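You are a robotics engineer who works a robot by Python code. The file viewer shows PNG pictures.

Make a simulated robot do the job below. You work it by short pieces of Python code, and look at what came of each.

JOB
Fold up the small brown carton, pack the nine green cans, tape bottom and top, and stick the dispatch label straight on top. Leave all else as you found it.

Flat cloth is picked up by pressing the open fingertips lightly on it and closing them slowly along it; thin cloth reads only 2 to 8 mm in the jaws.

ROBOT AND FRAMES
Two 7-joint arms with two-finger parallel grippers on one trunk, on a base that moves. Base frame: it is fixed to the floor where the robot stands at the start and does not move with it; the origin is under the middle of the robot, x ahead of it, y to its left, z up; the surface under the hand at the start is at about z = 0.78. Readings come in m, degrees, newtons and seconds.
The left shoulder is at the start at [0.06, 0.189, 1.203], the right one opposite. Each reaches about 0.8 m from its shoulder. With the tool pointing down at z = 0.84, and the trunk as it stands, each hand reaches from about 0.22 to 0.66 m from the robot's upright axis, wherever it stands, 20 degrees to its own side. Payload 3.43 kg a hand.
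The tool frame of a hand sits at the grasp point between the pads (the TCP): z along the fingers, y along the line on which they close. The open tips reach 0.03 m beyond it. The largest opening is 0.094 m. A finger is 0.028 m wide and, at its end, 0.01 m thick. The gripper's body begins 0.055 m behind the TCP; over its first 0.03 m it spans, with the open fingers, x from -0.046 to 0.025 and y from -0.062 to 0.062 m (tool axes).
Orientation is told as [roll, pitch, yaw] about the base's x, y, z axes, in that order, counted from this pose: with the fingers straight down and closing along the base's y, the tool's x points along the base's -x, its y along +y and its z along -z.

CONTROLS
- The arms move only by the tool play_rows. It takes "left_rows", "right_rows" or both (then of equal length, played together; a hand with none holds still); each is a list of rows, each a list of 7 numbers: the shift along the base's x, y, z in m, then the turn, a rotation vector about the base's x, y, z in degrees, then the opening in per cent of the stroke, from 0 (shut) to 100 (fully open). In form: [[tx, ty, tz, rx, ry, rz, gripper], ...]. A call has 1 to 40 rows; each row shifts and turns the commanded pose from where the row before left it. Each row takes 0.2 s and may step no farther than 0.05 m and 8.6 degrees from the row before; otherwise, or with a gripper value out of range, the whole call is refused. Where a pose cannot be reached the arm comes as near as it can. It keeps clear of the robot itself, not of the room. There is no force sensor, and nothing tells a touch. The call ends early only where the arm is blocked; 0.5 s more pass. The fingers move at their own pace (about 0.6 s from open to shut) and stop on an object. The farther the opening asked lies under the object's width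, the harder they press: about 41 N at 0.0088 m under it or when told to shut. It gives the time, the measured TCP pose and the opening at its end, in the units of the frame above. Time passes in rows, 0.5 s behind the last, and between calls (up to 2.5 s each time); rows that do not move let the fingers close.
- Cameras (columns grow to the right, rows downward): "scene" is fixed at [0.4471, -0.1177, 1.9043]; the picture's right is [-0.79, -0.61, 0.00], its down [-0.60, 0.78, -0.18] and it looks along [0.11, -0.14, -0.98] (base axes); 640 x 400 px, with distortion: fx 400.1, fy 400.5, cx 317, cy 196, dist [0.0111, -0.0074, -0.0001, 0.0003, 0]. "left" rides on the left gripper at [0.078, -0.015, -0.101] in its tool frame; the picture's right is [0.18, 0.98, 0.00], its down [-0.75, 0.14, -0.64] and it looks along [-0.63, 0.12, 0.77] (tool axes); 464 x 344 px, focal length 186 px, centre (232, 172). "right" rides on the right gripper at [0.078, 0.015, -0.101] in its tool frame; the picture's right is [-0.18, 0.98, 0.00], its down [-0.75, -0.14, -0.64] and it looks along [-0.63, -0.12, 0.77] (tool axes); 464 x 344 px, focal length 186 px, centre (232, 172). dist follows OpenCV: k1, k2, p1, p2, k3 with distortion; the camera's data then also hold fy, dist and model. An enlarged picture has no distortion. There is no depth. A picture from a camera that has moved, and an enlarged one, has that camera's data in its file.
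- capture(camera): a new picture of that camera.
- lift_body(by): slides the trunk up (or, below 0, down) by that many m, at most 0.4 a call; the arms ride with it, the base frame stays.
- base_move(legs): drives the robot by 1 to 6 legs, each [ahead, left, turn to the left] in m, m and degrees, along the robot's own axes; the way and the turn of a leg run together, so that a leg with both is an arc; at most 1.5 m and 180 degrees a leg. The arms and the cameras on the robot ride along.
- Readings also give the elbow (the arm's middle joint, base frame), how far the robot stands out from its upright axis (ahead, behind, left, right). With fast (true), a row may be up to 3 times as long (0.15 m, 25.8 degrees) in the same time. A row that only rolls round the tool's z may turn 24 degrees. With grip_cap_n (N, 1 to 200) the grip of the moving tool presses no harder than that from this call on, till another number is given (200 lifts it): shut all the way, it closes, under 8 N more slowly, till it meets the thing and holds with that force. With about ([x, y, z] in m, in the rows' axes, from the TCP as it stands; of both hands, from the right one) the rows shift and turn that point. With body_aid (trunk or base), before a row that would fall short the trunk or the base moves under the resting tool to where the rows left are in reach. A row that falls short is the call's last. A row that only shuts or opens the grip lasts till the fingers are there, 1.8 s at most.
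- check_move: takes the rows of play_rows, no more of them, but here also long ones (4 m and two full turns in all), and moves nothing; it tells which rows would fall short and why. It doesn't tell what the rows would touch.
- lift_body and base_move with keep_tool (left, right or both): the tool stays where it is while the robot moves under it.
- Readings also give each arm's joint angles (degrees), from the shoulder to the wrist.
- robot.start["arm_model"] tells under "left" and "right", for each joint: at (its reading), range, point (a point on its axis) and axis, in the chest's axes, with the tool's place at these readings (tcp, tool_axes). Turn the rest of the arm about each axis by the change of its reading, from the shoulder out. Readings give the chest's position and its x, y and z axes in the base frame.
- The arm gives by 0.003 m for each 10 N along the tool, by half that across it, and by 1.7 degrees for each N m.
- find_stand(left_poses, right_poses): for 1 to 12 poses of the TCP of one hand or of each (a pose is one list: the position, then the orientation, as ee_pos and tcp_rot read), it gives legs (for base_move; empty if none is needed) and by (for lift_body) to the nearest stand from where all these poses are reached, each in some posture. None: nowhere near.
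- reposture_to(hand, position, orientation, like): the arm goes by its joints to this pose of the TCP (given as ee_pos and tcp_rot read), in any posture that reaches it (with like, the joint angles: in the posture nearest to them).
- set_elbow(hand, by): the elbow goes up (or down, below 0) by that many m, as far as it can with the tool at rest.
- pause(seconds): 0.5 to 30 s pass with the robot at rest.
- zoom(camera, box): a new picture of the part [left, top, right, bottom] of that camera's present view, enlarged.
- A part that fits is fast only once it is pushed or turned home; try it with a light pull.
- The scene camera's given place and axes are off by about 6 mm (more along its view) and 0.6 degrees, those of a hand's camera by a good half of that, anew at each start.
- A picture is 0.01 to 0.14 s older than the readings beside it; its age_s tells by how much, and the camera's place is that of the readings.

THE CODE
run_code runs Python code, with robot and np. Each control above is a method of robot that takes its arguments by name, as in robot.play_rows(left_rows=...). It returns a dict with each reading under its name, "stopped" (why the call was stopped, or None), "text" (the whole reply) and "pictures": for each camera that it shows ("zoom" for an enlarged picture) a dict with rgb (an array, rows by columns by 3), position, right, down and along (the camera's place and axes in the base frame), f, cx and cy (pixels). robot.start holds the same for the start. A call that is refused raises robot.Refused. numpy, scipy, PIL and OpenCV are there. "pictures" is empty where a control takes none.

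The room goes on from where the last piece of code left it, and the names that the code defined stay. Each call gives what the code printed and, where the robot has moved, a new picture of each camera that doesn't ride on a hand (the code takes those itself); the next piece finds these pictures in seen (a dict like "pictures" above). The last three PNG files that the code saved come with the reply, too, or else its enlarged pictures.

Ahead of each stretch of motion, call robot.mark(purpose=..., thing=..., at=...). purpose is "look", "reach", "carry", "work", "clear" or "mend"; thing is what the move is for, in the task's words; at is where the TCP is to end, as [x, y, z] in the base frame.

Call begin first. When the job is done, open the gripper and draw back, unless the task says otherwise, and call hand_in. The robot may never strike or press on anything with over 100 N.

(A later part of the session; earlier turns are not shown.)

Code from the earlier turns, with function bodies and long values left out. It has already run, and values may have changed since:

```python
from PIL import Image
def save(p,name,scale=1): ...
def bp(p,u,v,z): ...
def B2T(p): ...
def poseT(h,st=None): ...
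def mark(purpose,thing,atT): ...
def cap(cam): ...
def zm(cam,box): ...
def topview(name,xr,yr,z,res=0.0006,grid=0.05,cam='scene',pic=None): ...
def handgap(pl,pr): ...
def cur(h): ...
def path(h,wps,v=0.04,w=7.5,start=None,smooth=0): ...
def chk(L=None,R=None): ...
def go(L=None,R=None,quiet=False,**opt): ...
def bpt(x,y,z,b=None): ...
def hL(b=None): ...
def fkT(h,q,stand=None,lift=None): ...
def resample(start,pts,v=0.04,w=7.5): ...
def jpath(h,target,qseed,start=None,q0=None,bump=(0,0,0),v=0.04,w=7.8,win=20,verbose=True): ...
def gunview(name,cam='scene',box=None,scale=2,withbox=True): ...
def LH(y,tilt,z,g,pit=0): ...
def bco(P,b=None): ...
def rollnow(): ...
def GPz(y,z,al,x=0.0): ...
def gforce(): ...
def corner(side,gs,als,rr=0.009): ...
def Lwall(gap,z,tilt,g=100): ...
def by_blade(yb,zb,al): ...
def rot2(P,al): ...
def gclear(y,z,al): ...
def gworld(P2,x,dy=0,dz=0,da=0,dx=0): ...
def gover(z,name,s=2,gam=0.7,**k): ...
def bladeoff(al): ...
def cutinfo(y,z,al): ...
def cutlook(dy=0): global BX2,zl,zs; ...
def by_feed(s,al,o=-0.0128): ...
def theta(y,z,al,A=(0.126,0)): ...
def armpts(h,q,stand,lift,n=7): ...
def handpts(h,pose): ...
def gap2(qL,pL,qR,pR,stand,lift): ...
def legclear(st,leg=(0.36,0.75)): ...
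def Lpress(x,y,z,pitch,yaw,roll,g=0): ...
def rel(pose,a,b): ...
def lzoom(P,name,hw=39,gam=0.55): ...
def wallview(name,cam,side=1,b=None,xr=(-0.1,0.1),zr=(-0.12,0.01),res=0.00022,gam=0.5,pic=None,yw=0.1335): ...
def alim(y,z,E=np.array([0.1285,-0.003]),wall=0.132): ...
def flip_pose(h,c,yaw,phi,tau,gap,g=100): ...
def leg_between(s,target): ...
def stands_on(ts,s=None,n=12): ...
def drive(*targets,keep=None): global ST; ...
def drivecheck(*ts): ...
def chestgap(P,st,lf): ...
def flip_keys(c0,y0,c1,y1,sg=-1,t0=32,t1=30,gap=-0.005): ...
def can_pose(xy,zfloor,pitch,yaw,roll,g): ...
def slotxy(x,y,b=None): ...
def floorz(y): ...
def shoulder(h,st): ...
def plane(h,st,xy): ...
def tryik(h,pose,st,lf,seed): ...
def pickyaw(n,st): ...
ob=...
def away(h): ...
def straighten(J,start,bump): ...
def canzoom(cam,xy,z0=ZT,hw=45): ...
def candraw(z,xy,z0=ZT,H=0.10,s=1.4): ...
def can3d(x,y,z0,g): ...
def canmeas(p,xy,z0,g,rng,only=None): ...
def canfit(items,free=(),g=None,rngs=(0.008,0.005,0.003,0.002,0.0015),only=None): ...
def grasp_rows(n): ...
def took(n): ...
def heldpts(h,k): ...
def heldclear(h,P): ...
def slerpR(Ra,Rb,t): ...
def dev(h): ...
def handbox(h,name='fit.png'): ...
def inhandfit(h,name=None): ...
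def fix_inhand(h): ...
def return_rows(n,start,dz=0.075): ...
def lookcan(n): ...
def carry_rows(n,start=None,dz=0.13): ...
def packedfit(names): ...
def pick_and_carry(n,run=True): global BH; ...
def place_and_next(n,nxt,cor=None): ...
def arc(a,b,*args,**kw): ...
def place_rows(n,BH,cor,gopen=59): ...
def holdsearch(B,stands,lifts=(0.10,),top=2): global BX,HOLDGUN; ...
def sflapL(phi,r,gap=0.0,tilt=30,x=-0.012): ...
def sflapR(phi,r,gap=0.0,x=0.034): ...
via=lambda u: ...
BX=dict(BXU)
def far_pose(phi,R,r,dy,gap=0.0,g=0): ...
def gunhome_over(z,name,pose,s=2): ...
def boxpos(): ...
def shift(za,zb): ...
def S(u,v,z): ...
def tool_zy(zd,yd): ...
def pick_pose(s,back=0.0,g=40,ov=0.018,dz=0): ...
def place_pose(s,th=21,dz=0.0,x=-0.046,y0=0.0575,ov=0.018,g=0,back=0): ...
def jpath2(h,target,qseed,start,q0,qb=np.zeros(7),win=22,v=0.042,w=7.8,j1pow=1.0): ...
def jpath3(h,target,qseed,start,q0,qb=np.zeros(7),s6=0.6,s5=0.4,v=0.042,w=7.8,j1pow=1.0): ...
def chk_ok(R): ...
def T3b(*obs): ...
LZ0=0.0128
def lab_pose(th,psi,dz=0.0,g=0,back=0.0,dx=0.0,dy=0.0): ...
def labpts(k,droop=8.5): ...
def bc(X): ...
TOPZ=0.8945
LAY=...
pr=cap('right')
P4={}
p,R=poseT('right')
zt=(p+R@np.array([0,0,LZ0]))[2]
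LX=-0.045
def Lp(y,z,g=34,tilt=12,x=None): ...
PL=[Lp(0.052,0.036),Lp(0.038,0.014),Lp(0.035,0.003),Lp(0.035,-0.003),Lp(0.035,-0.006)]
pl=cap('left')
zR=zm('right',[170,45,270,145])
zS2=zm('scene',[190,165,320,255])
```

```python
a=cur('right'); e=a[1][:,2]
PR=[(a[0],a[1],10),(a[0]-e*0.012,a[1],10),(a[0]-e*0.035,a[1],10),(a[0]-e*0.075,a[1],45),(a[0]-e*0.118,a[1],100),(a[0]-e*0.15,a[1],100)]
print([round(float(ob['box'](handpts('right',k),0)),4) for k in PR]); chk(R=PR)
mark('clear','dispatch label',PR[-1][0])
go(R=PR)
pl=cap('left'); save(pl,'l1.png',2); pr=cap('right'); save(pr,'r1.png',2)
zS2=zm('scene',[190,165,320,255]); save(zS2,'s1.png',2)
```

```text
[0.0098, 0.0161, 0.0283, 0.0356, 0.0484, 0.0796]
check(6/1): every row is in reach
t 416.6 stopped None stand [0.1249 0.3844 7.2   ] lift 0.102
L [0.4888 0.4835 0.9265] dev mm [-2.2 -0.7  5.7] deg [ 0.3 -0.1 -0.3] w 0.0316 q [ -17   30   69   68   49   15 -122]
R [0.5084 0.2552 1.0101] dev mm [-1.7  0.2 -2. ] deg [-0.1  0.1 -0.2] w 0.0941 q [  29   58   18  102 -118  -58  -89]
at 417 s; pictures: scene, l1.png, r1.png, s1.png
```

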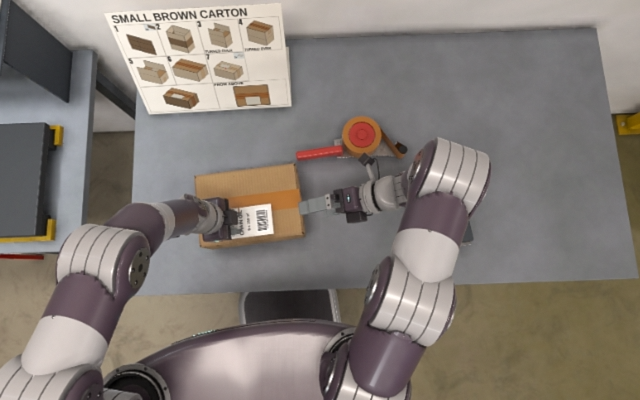

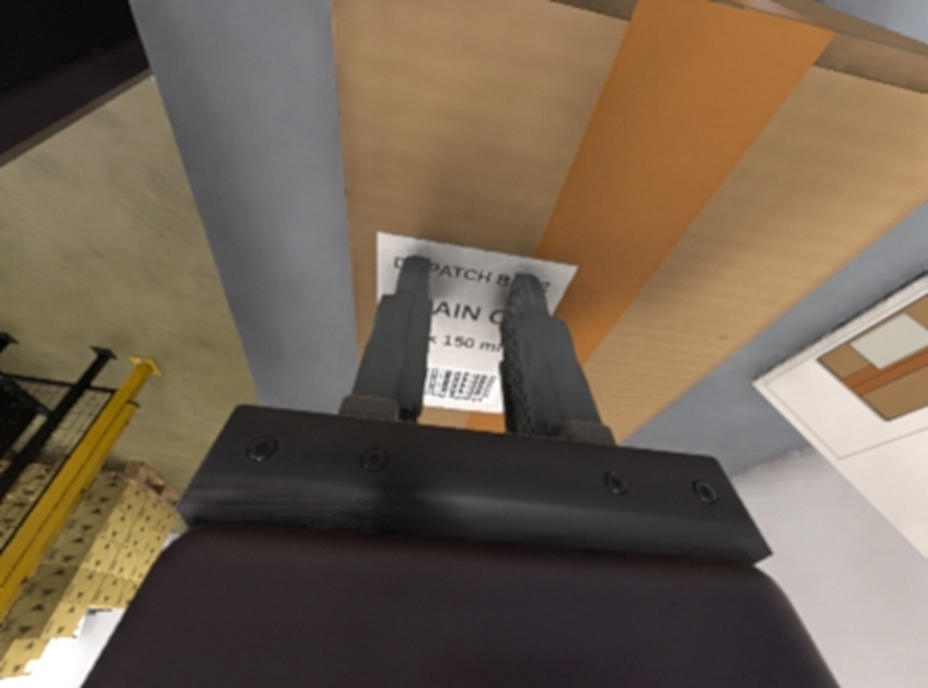

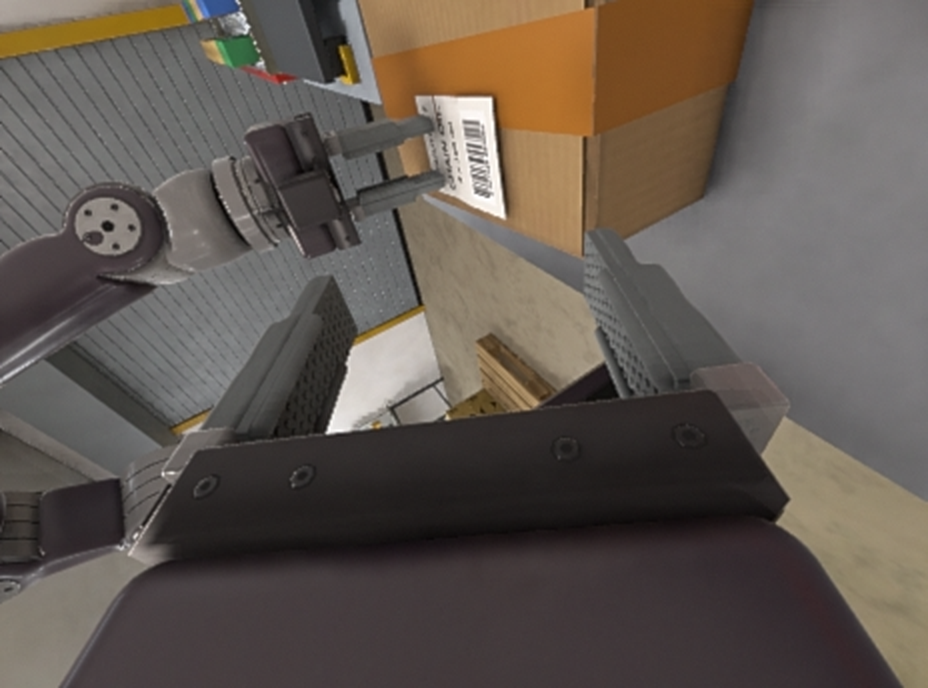

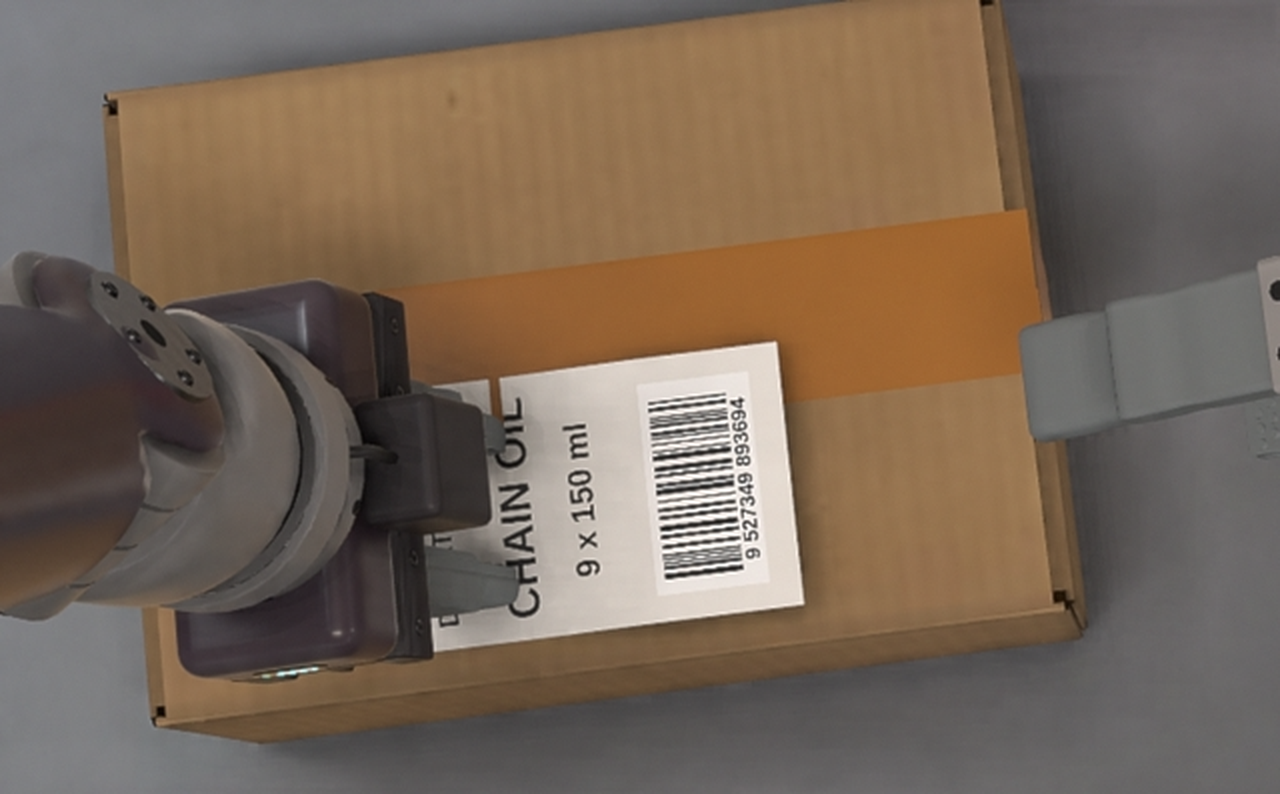

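```python
PL=[Lp(0.033,0.008),Lp(0.014,0.018),Lp(-0.006,0.012),Lp(-0.009,0.002),Lp(-0.009,-0.004),Lp(-0.009,-0.006)]
mark('work','dispatch label',PL[-1][0])
go(PL)
zR=zm('right',[185,30,285,125]); save(zR,'r2.png',2)
pl=cap('left'); save(pl,'l1.png',2)
zS2=zm('scene',[190,165,320,255]); save(zS2,'s1.png',2)
```

```text
t 418.2 stopped None stand [0.1248 0.3843 7.2   ] lift 0.104
L [0.4937 0.438  0.9275] dev mm [-1.7 -2.5  6.7] deg [ 0.1 -0.2 -0.2] w 0.0315 q [ -24   35   62   69   51   14 -117]
R [0.5085 0.255  1.0098] dev mm [-1.6 -0.  -2.3] deg [-0.1  0.1 -0.1] w 0.0941 q [  29   58   20  100 -118  -59  -88]
at 418 s; pictures: scene, r2.png, l1.png, s1.png
```

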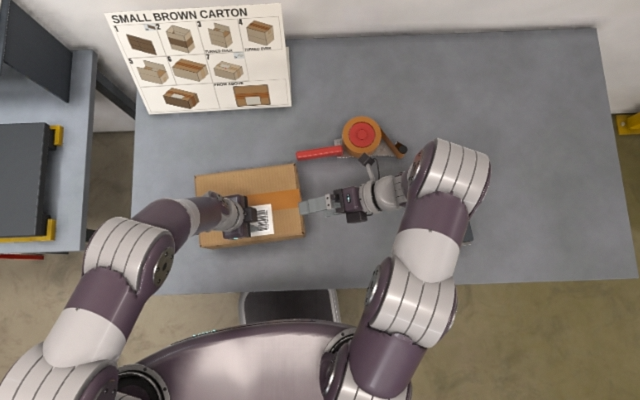

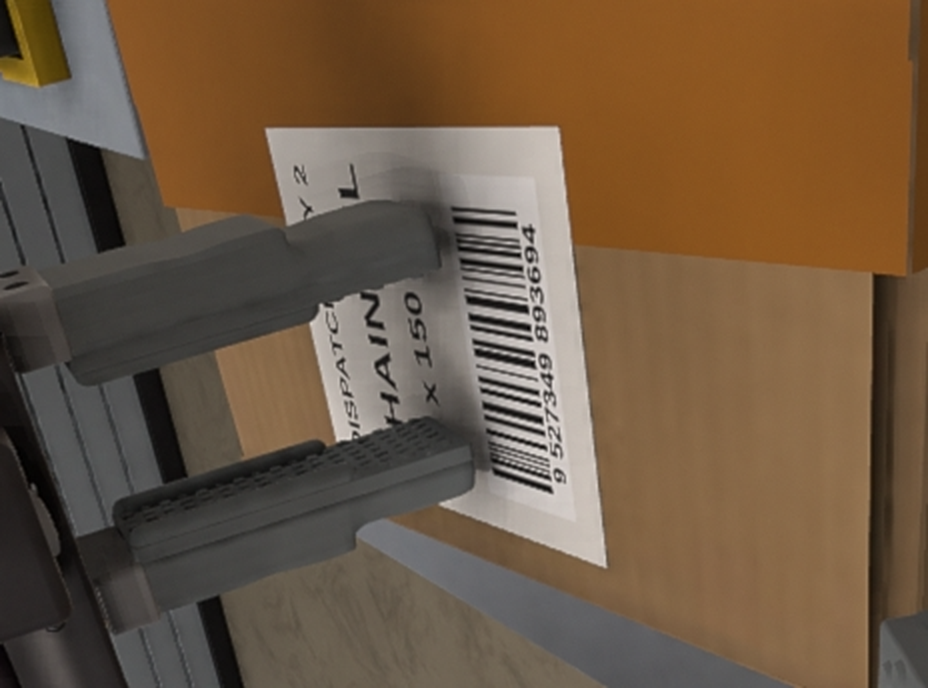

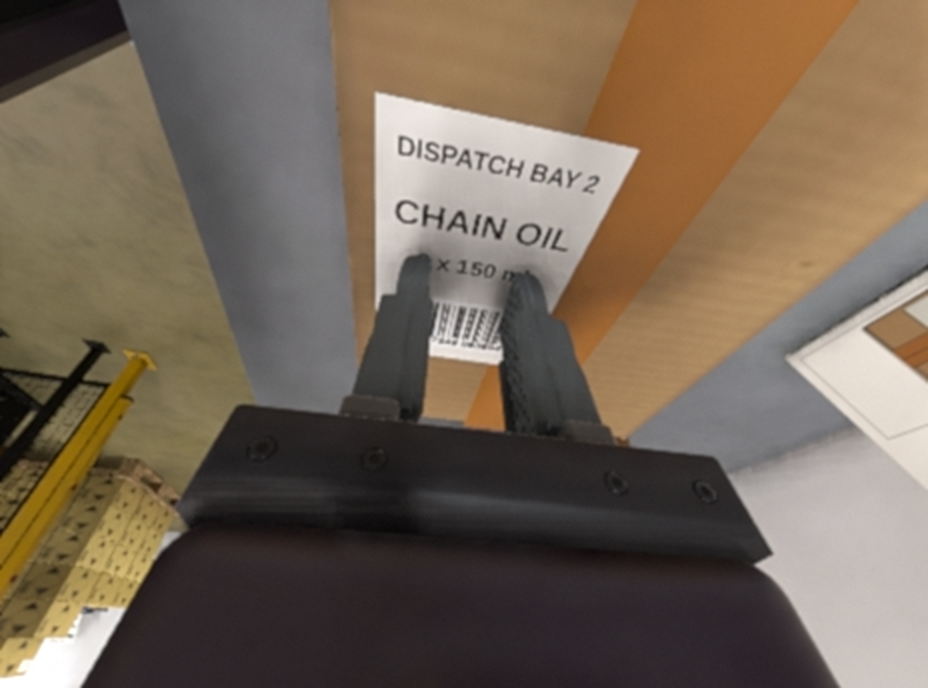

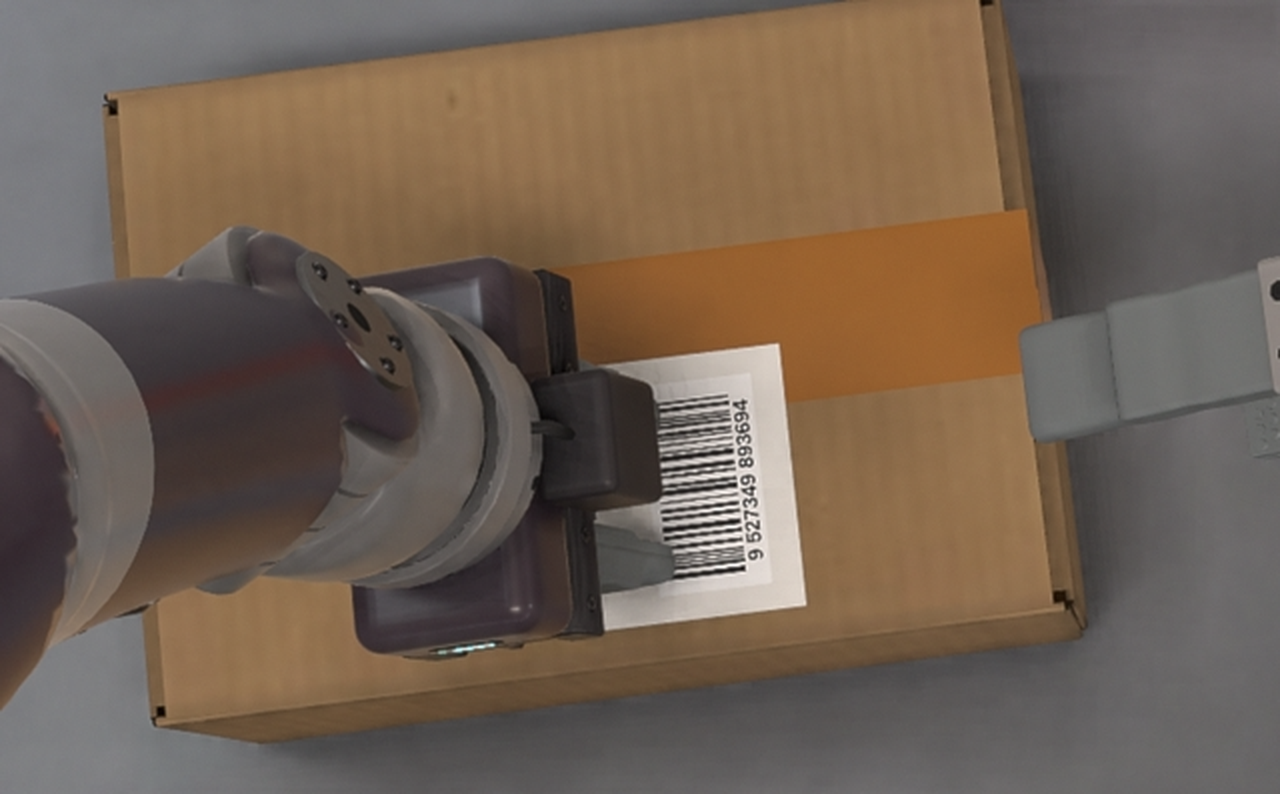

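```python
PL=[Lp(-0.011,0.008),Lp(-0.028,0.014),Lp(-0.044,0.009),Lp(-0.046,0.001),Lp(-0.046,-0.004),Lp(-0.046,-0.006)]
print(handgap(PL,[cur('right')]*6))
mark('work','dispatch label',PL[-1][0])
go(PL)
zR0=zm('right',[185,30,285,125]); save(zR0,'r1.png',2)
zS0=zm('scene',[190,165,320,255])
go([Lp(-0.046,-0.0015),Lp(-0.051,-0.0015),Lp(-0.057,-0.0015)])
zR=zm('right',[185,30,285,125]); save(zR,'r2.png',2)
zS2=zm('scene',[190,165,320,255]); save(zS2,'s1.png',2)
```

```text
(0.0697, 3)
t 419.6 stopped None stand [0.1248 0.3843 7.2   ] lift 0.104
L [0.4985 0.4011 0.9279] dev mm [-0.6 -2.6  7.1] deg [ 0.  -0.2 -0.2] w 0.0316 q [ -30   39   56   70   49   14 -110]
R [0.5079 0.2552 1.0102] dev mm [-2.2  0.2 -1.9] deg [-0.1  0.1 -0.2] w 0.0941 q [  29   58   20  100 -118  -59  -88]
t 420.7 stopped None stand [0.1249 0.3844 7.2   ] lift 0.103
L [0.4981 0.3917 0.9272] dev mm [-2.1 -1.1  1.9] deg [ 0.3 -0.2  0. ] w 0.0317 q [ -32   40   54   70   48   14 -107]
R [0.509  0.2562 1.0109] dev mm [-1.1  1.1 -1.2] deg [-0.1  0.1 -0.2] w 0.0941 q [  29   58   20  100 -118  -59  -88]
at 421 s; pictures: scene, r1.png, r2.png, s1.png
```

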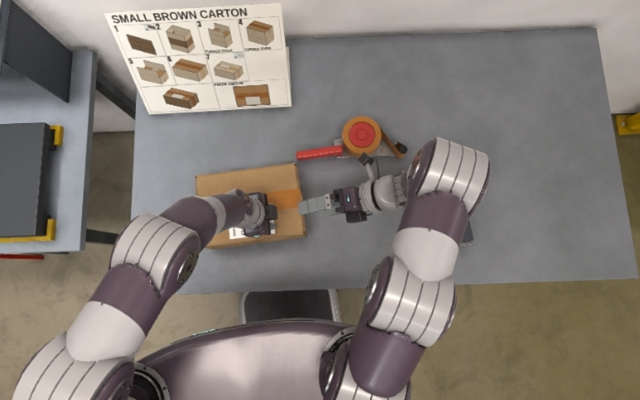

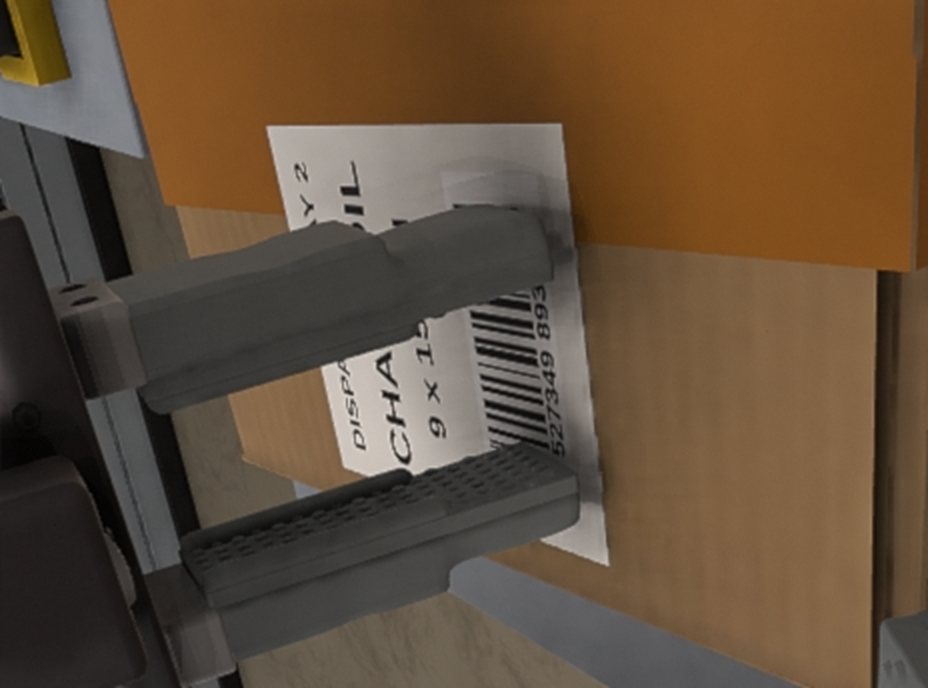

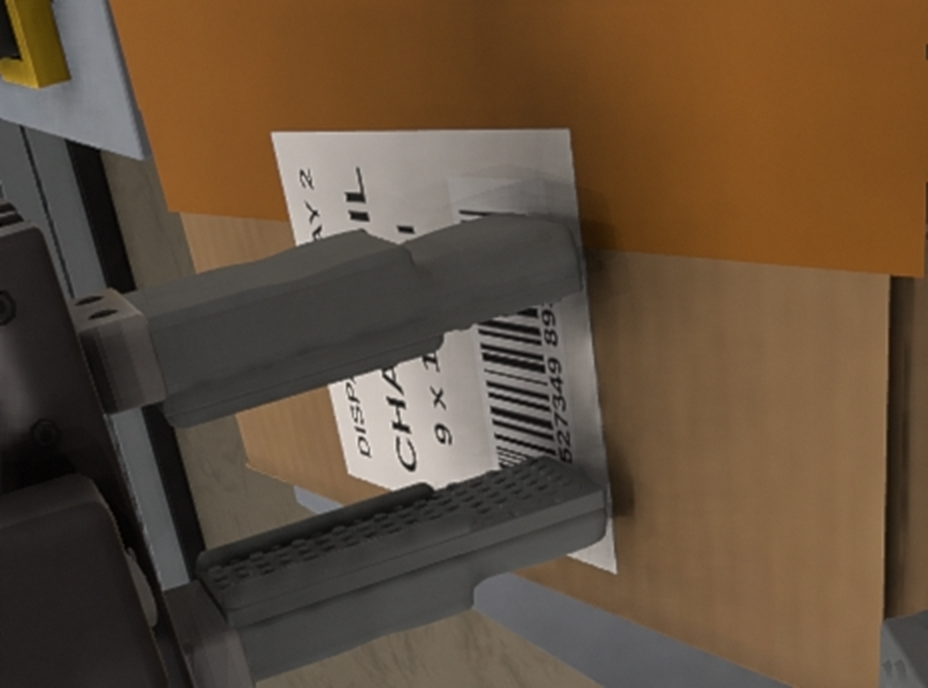

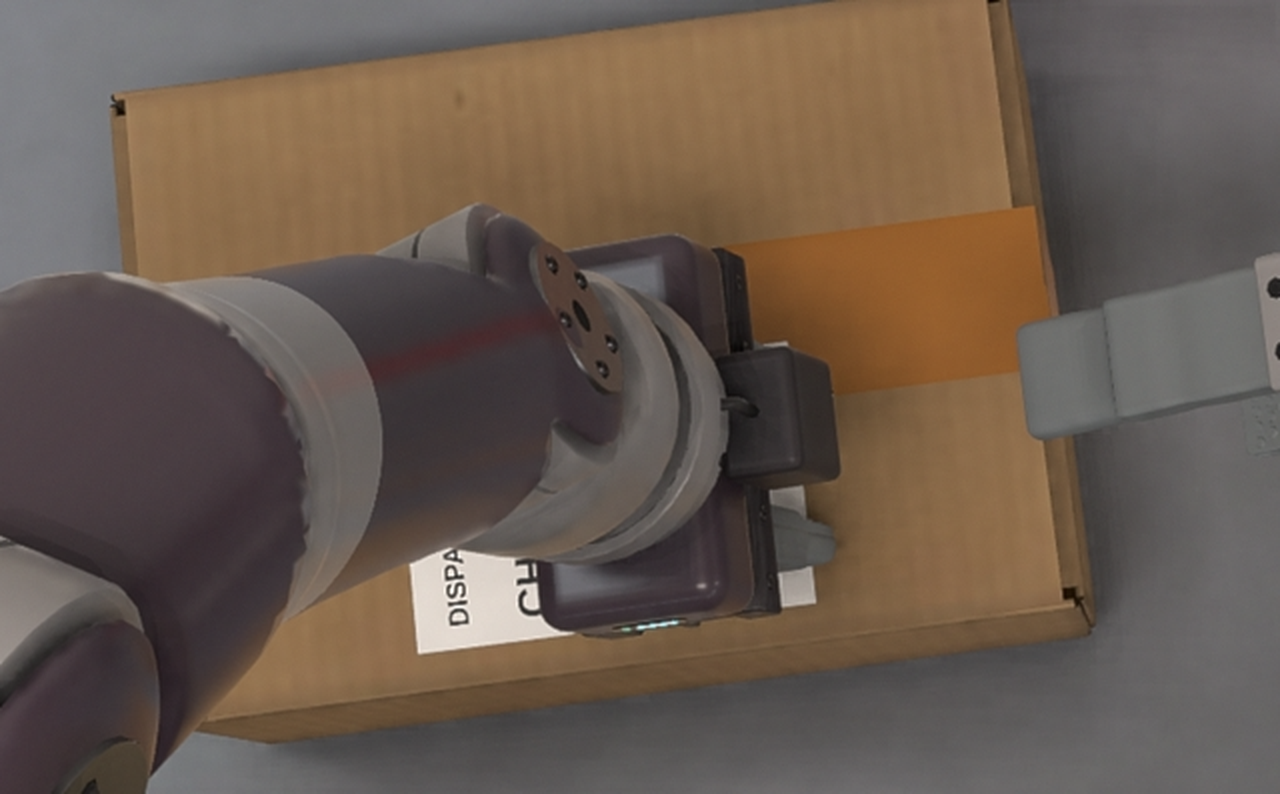

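```python
a=cur('left'); Lend=(bpt(-0.10,0.25,TOPZ+0.17),a[1],100)
PL=path('left',[(a[0]+[0,0.003,0.03],a[1],45,1),Lend],v=0.045,smooth=1)
b=cur('right'); Rend=(b[0]+[-0.05,-0.08,0.06],b[1],100)
PR=path('right',[Rend+(len(PL),)])
chk(PL,PR); print(min(ob['box'](handpts('left',k),0) for k in PL))
mark('clear','carton',Lend[0])
go(PL,PR)
topview('top1.png',(0.41,0.67),(0.28,0.63),0.8955,res=0.00035,grid=0)
save(cap('left'),'l1.png',2); save(cap('right'),'r1.png',2)
```

```text
check(9/1): every row is in reach
0.024413900259579346
t 422.9 stopped None stand [0.1248 0.3843 7.2   ] lift 0.103
L [0.4132 0.6862 1.0654] dev mm [-2.4 -0.3  0.9] deg [-0.2 -0.  -0. ] w 0.0939 q [  23    0   63   96   24   28 -136]
R [0.4588 0.1747 1.0731] dev mm [-1.3 -0.3  1. ] deg [ 0.  -0.1 -0.2] w 0.0941 q [  45   47   19  109 -136  -62  -85]
at 423 s; pictures: scene, top1.png, l1.png, r1.png
```

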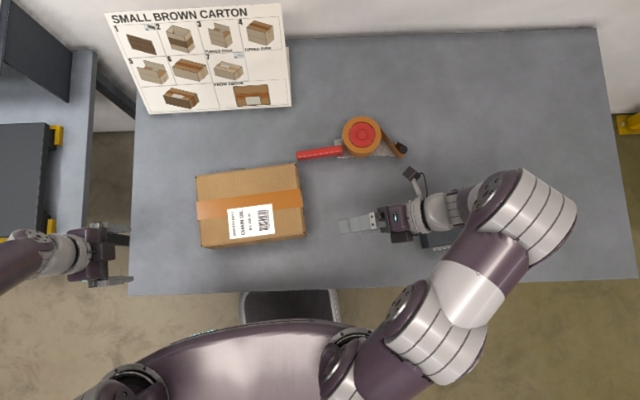

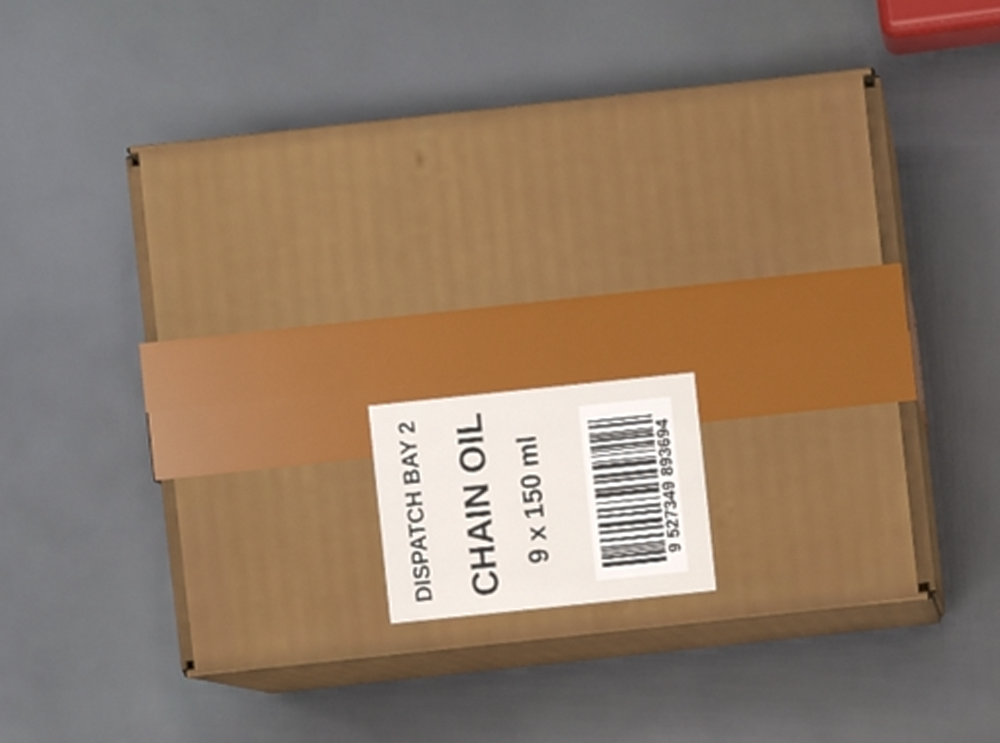

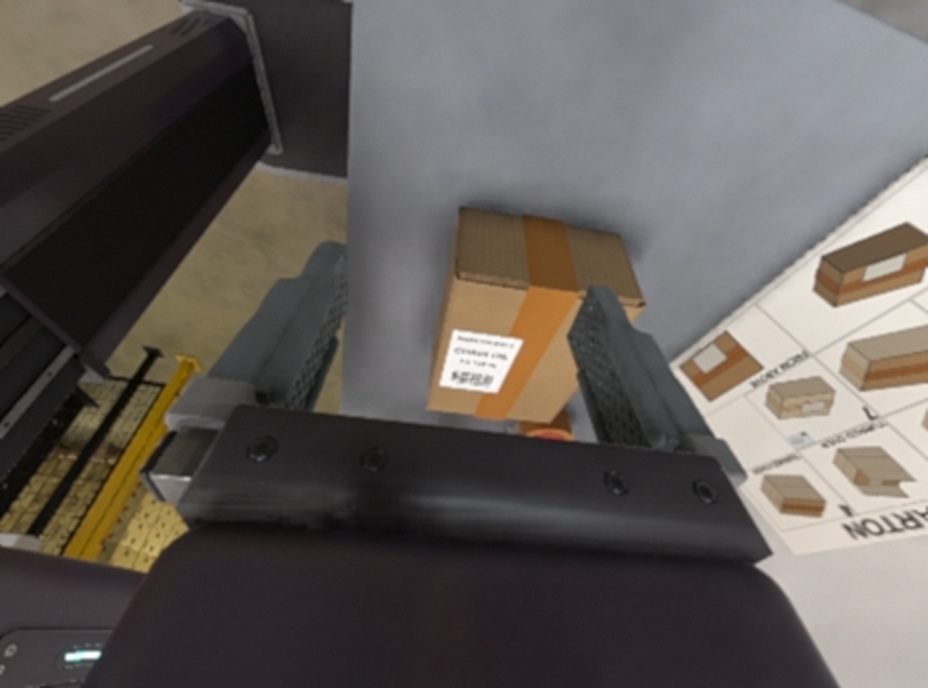

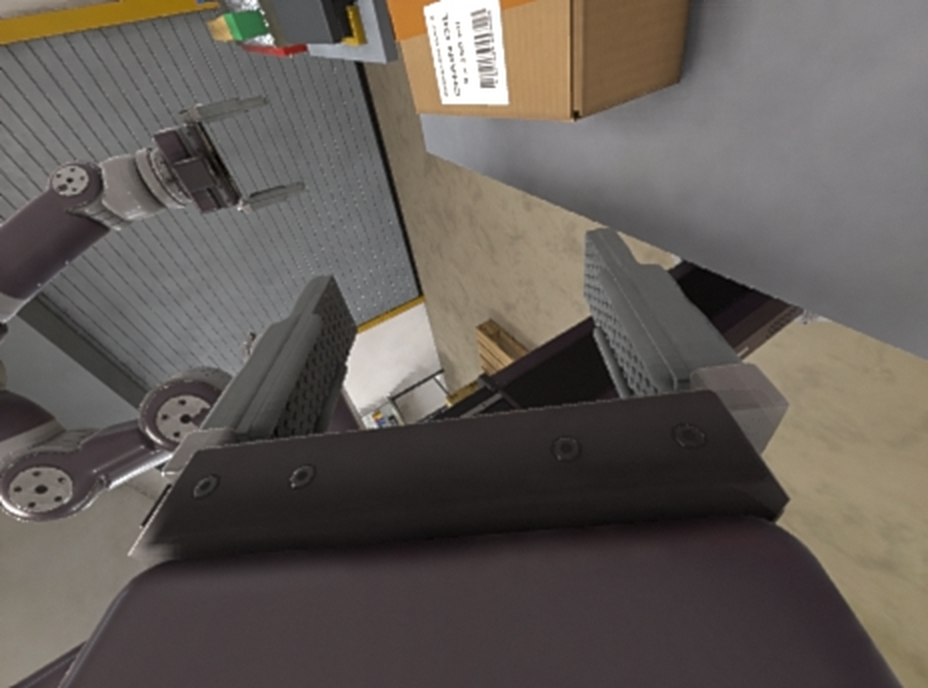

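```python
s0=robot.start['pictures']['scene']['rgb']; s1=cap('scene')['rgb']
Image.fromarray(np.vstack([s0,s1])).resize((960,1200),Image.LANCZOS).save('cmp.png')
zf=zm('left',[205,95,335,215]); save(zf,'l1.png',2)
```

```text
at 423 s; pictures: cmp.png, l1.png
```

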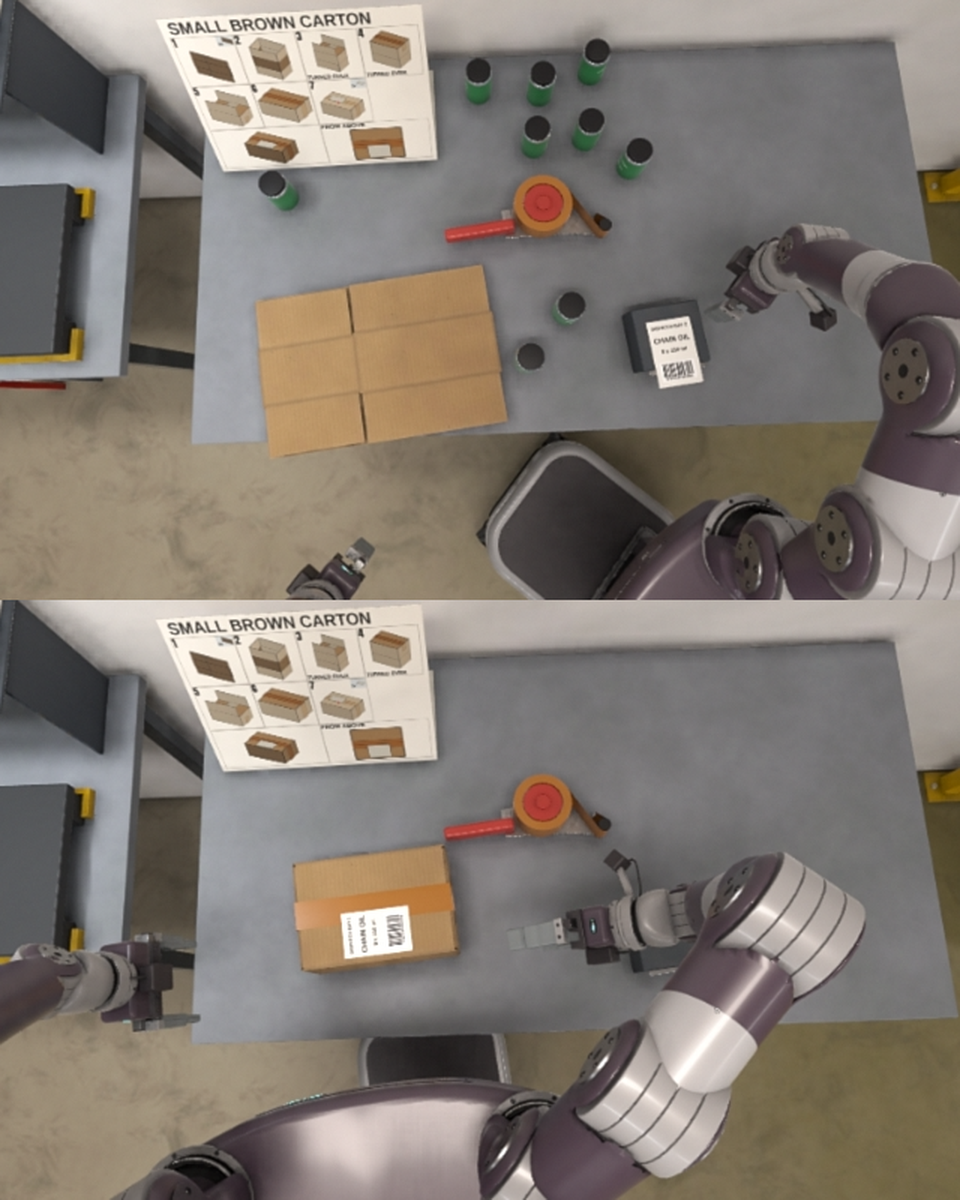

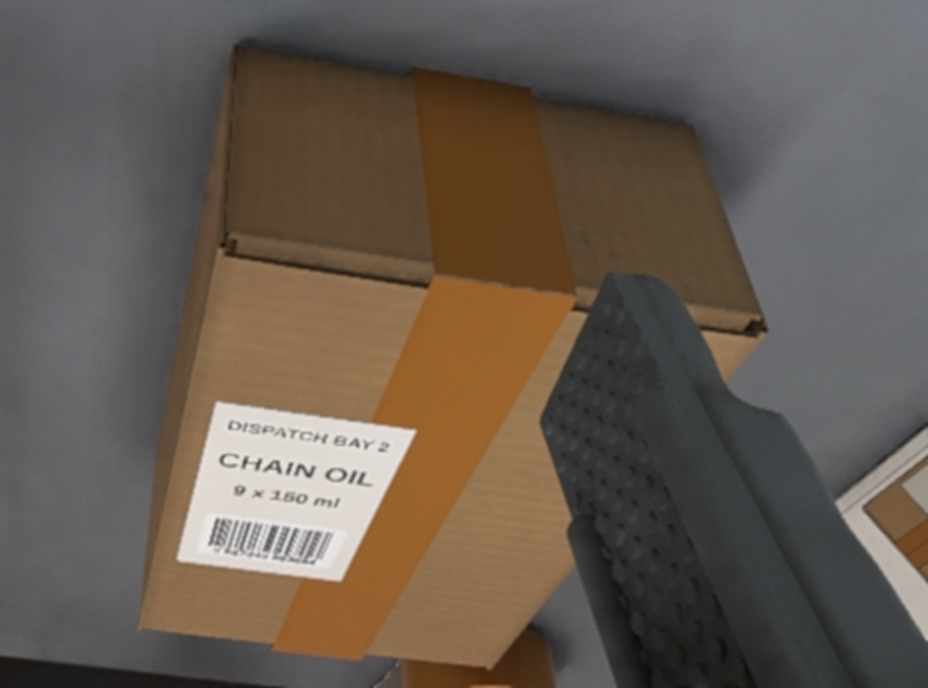

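Request:
hand_in()

```text
Handed in.
```

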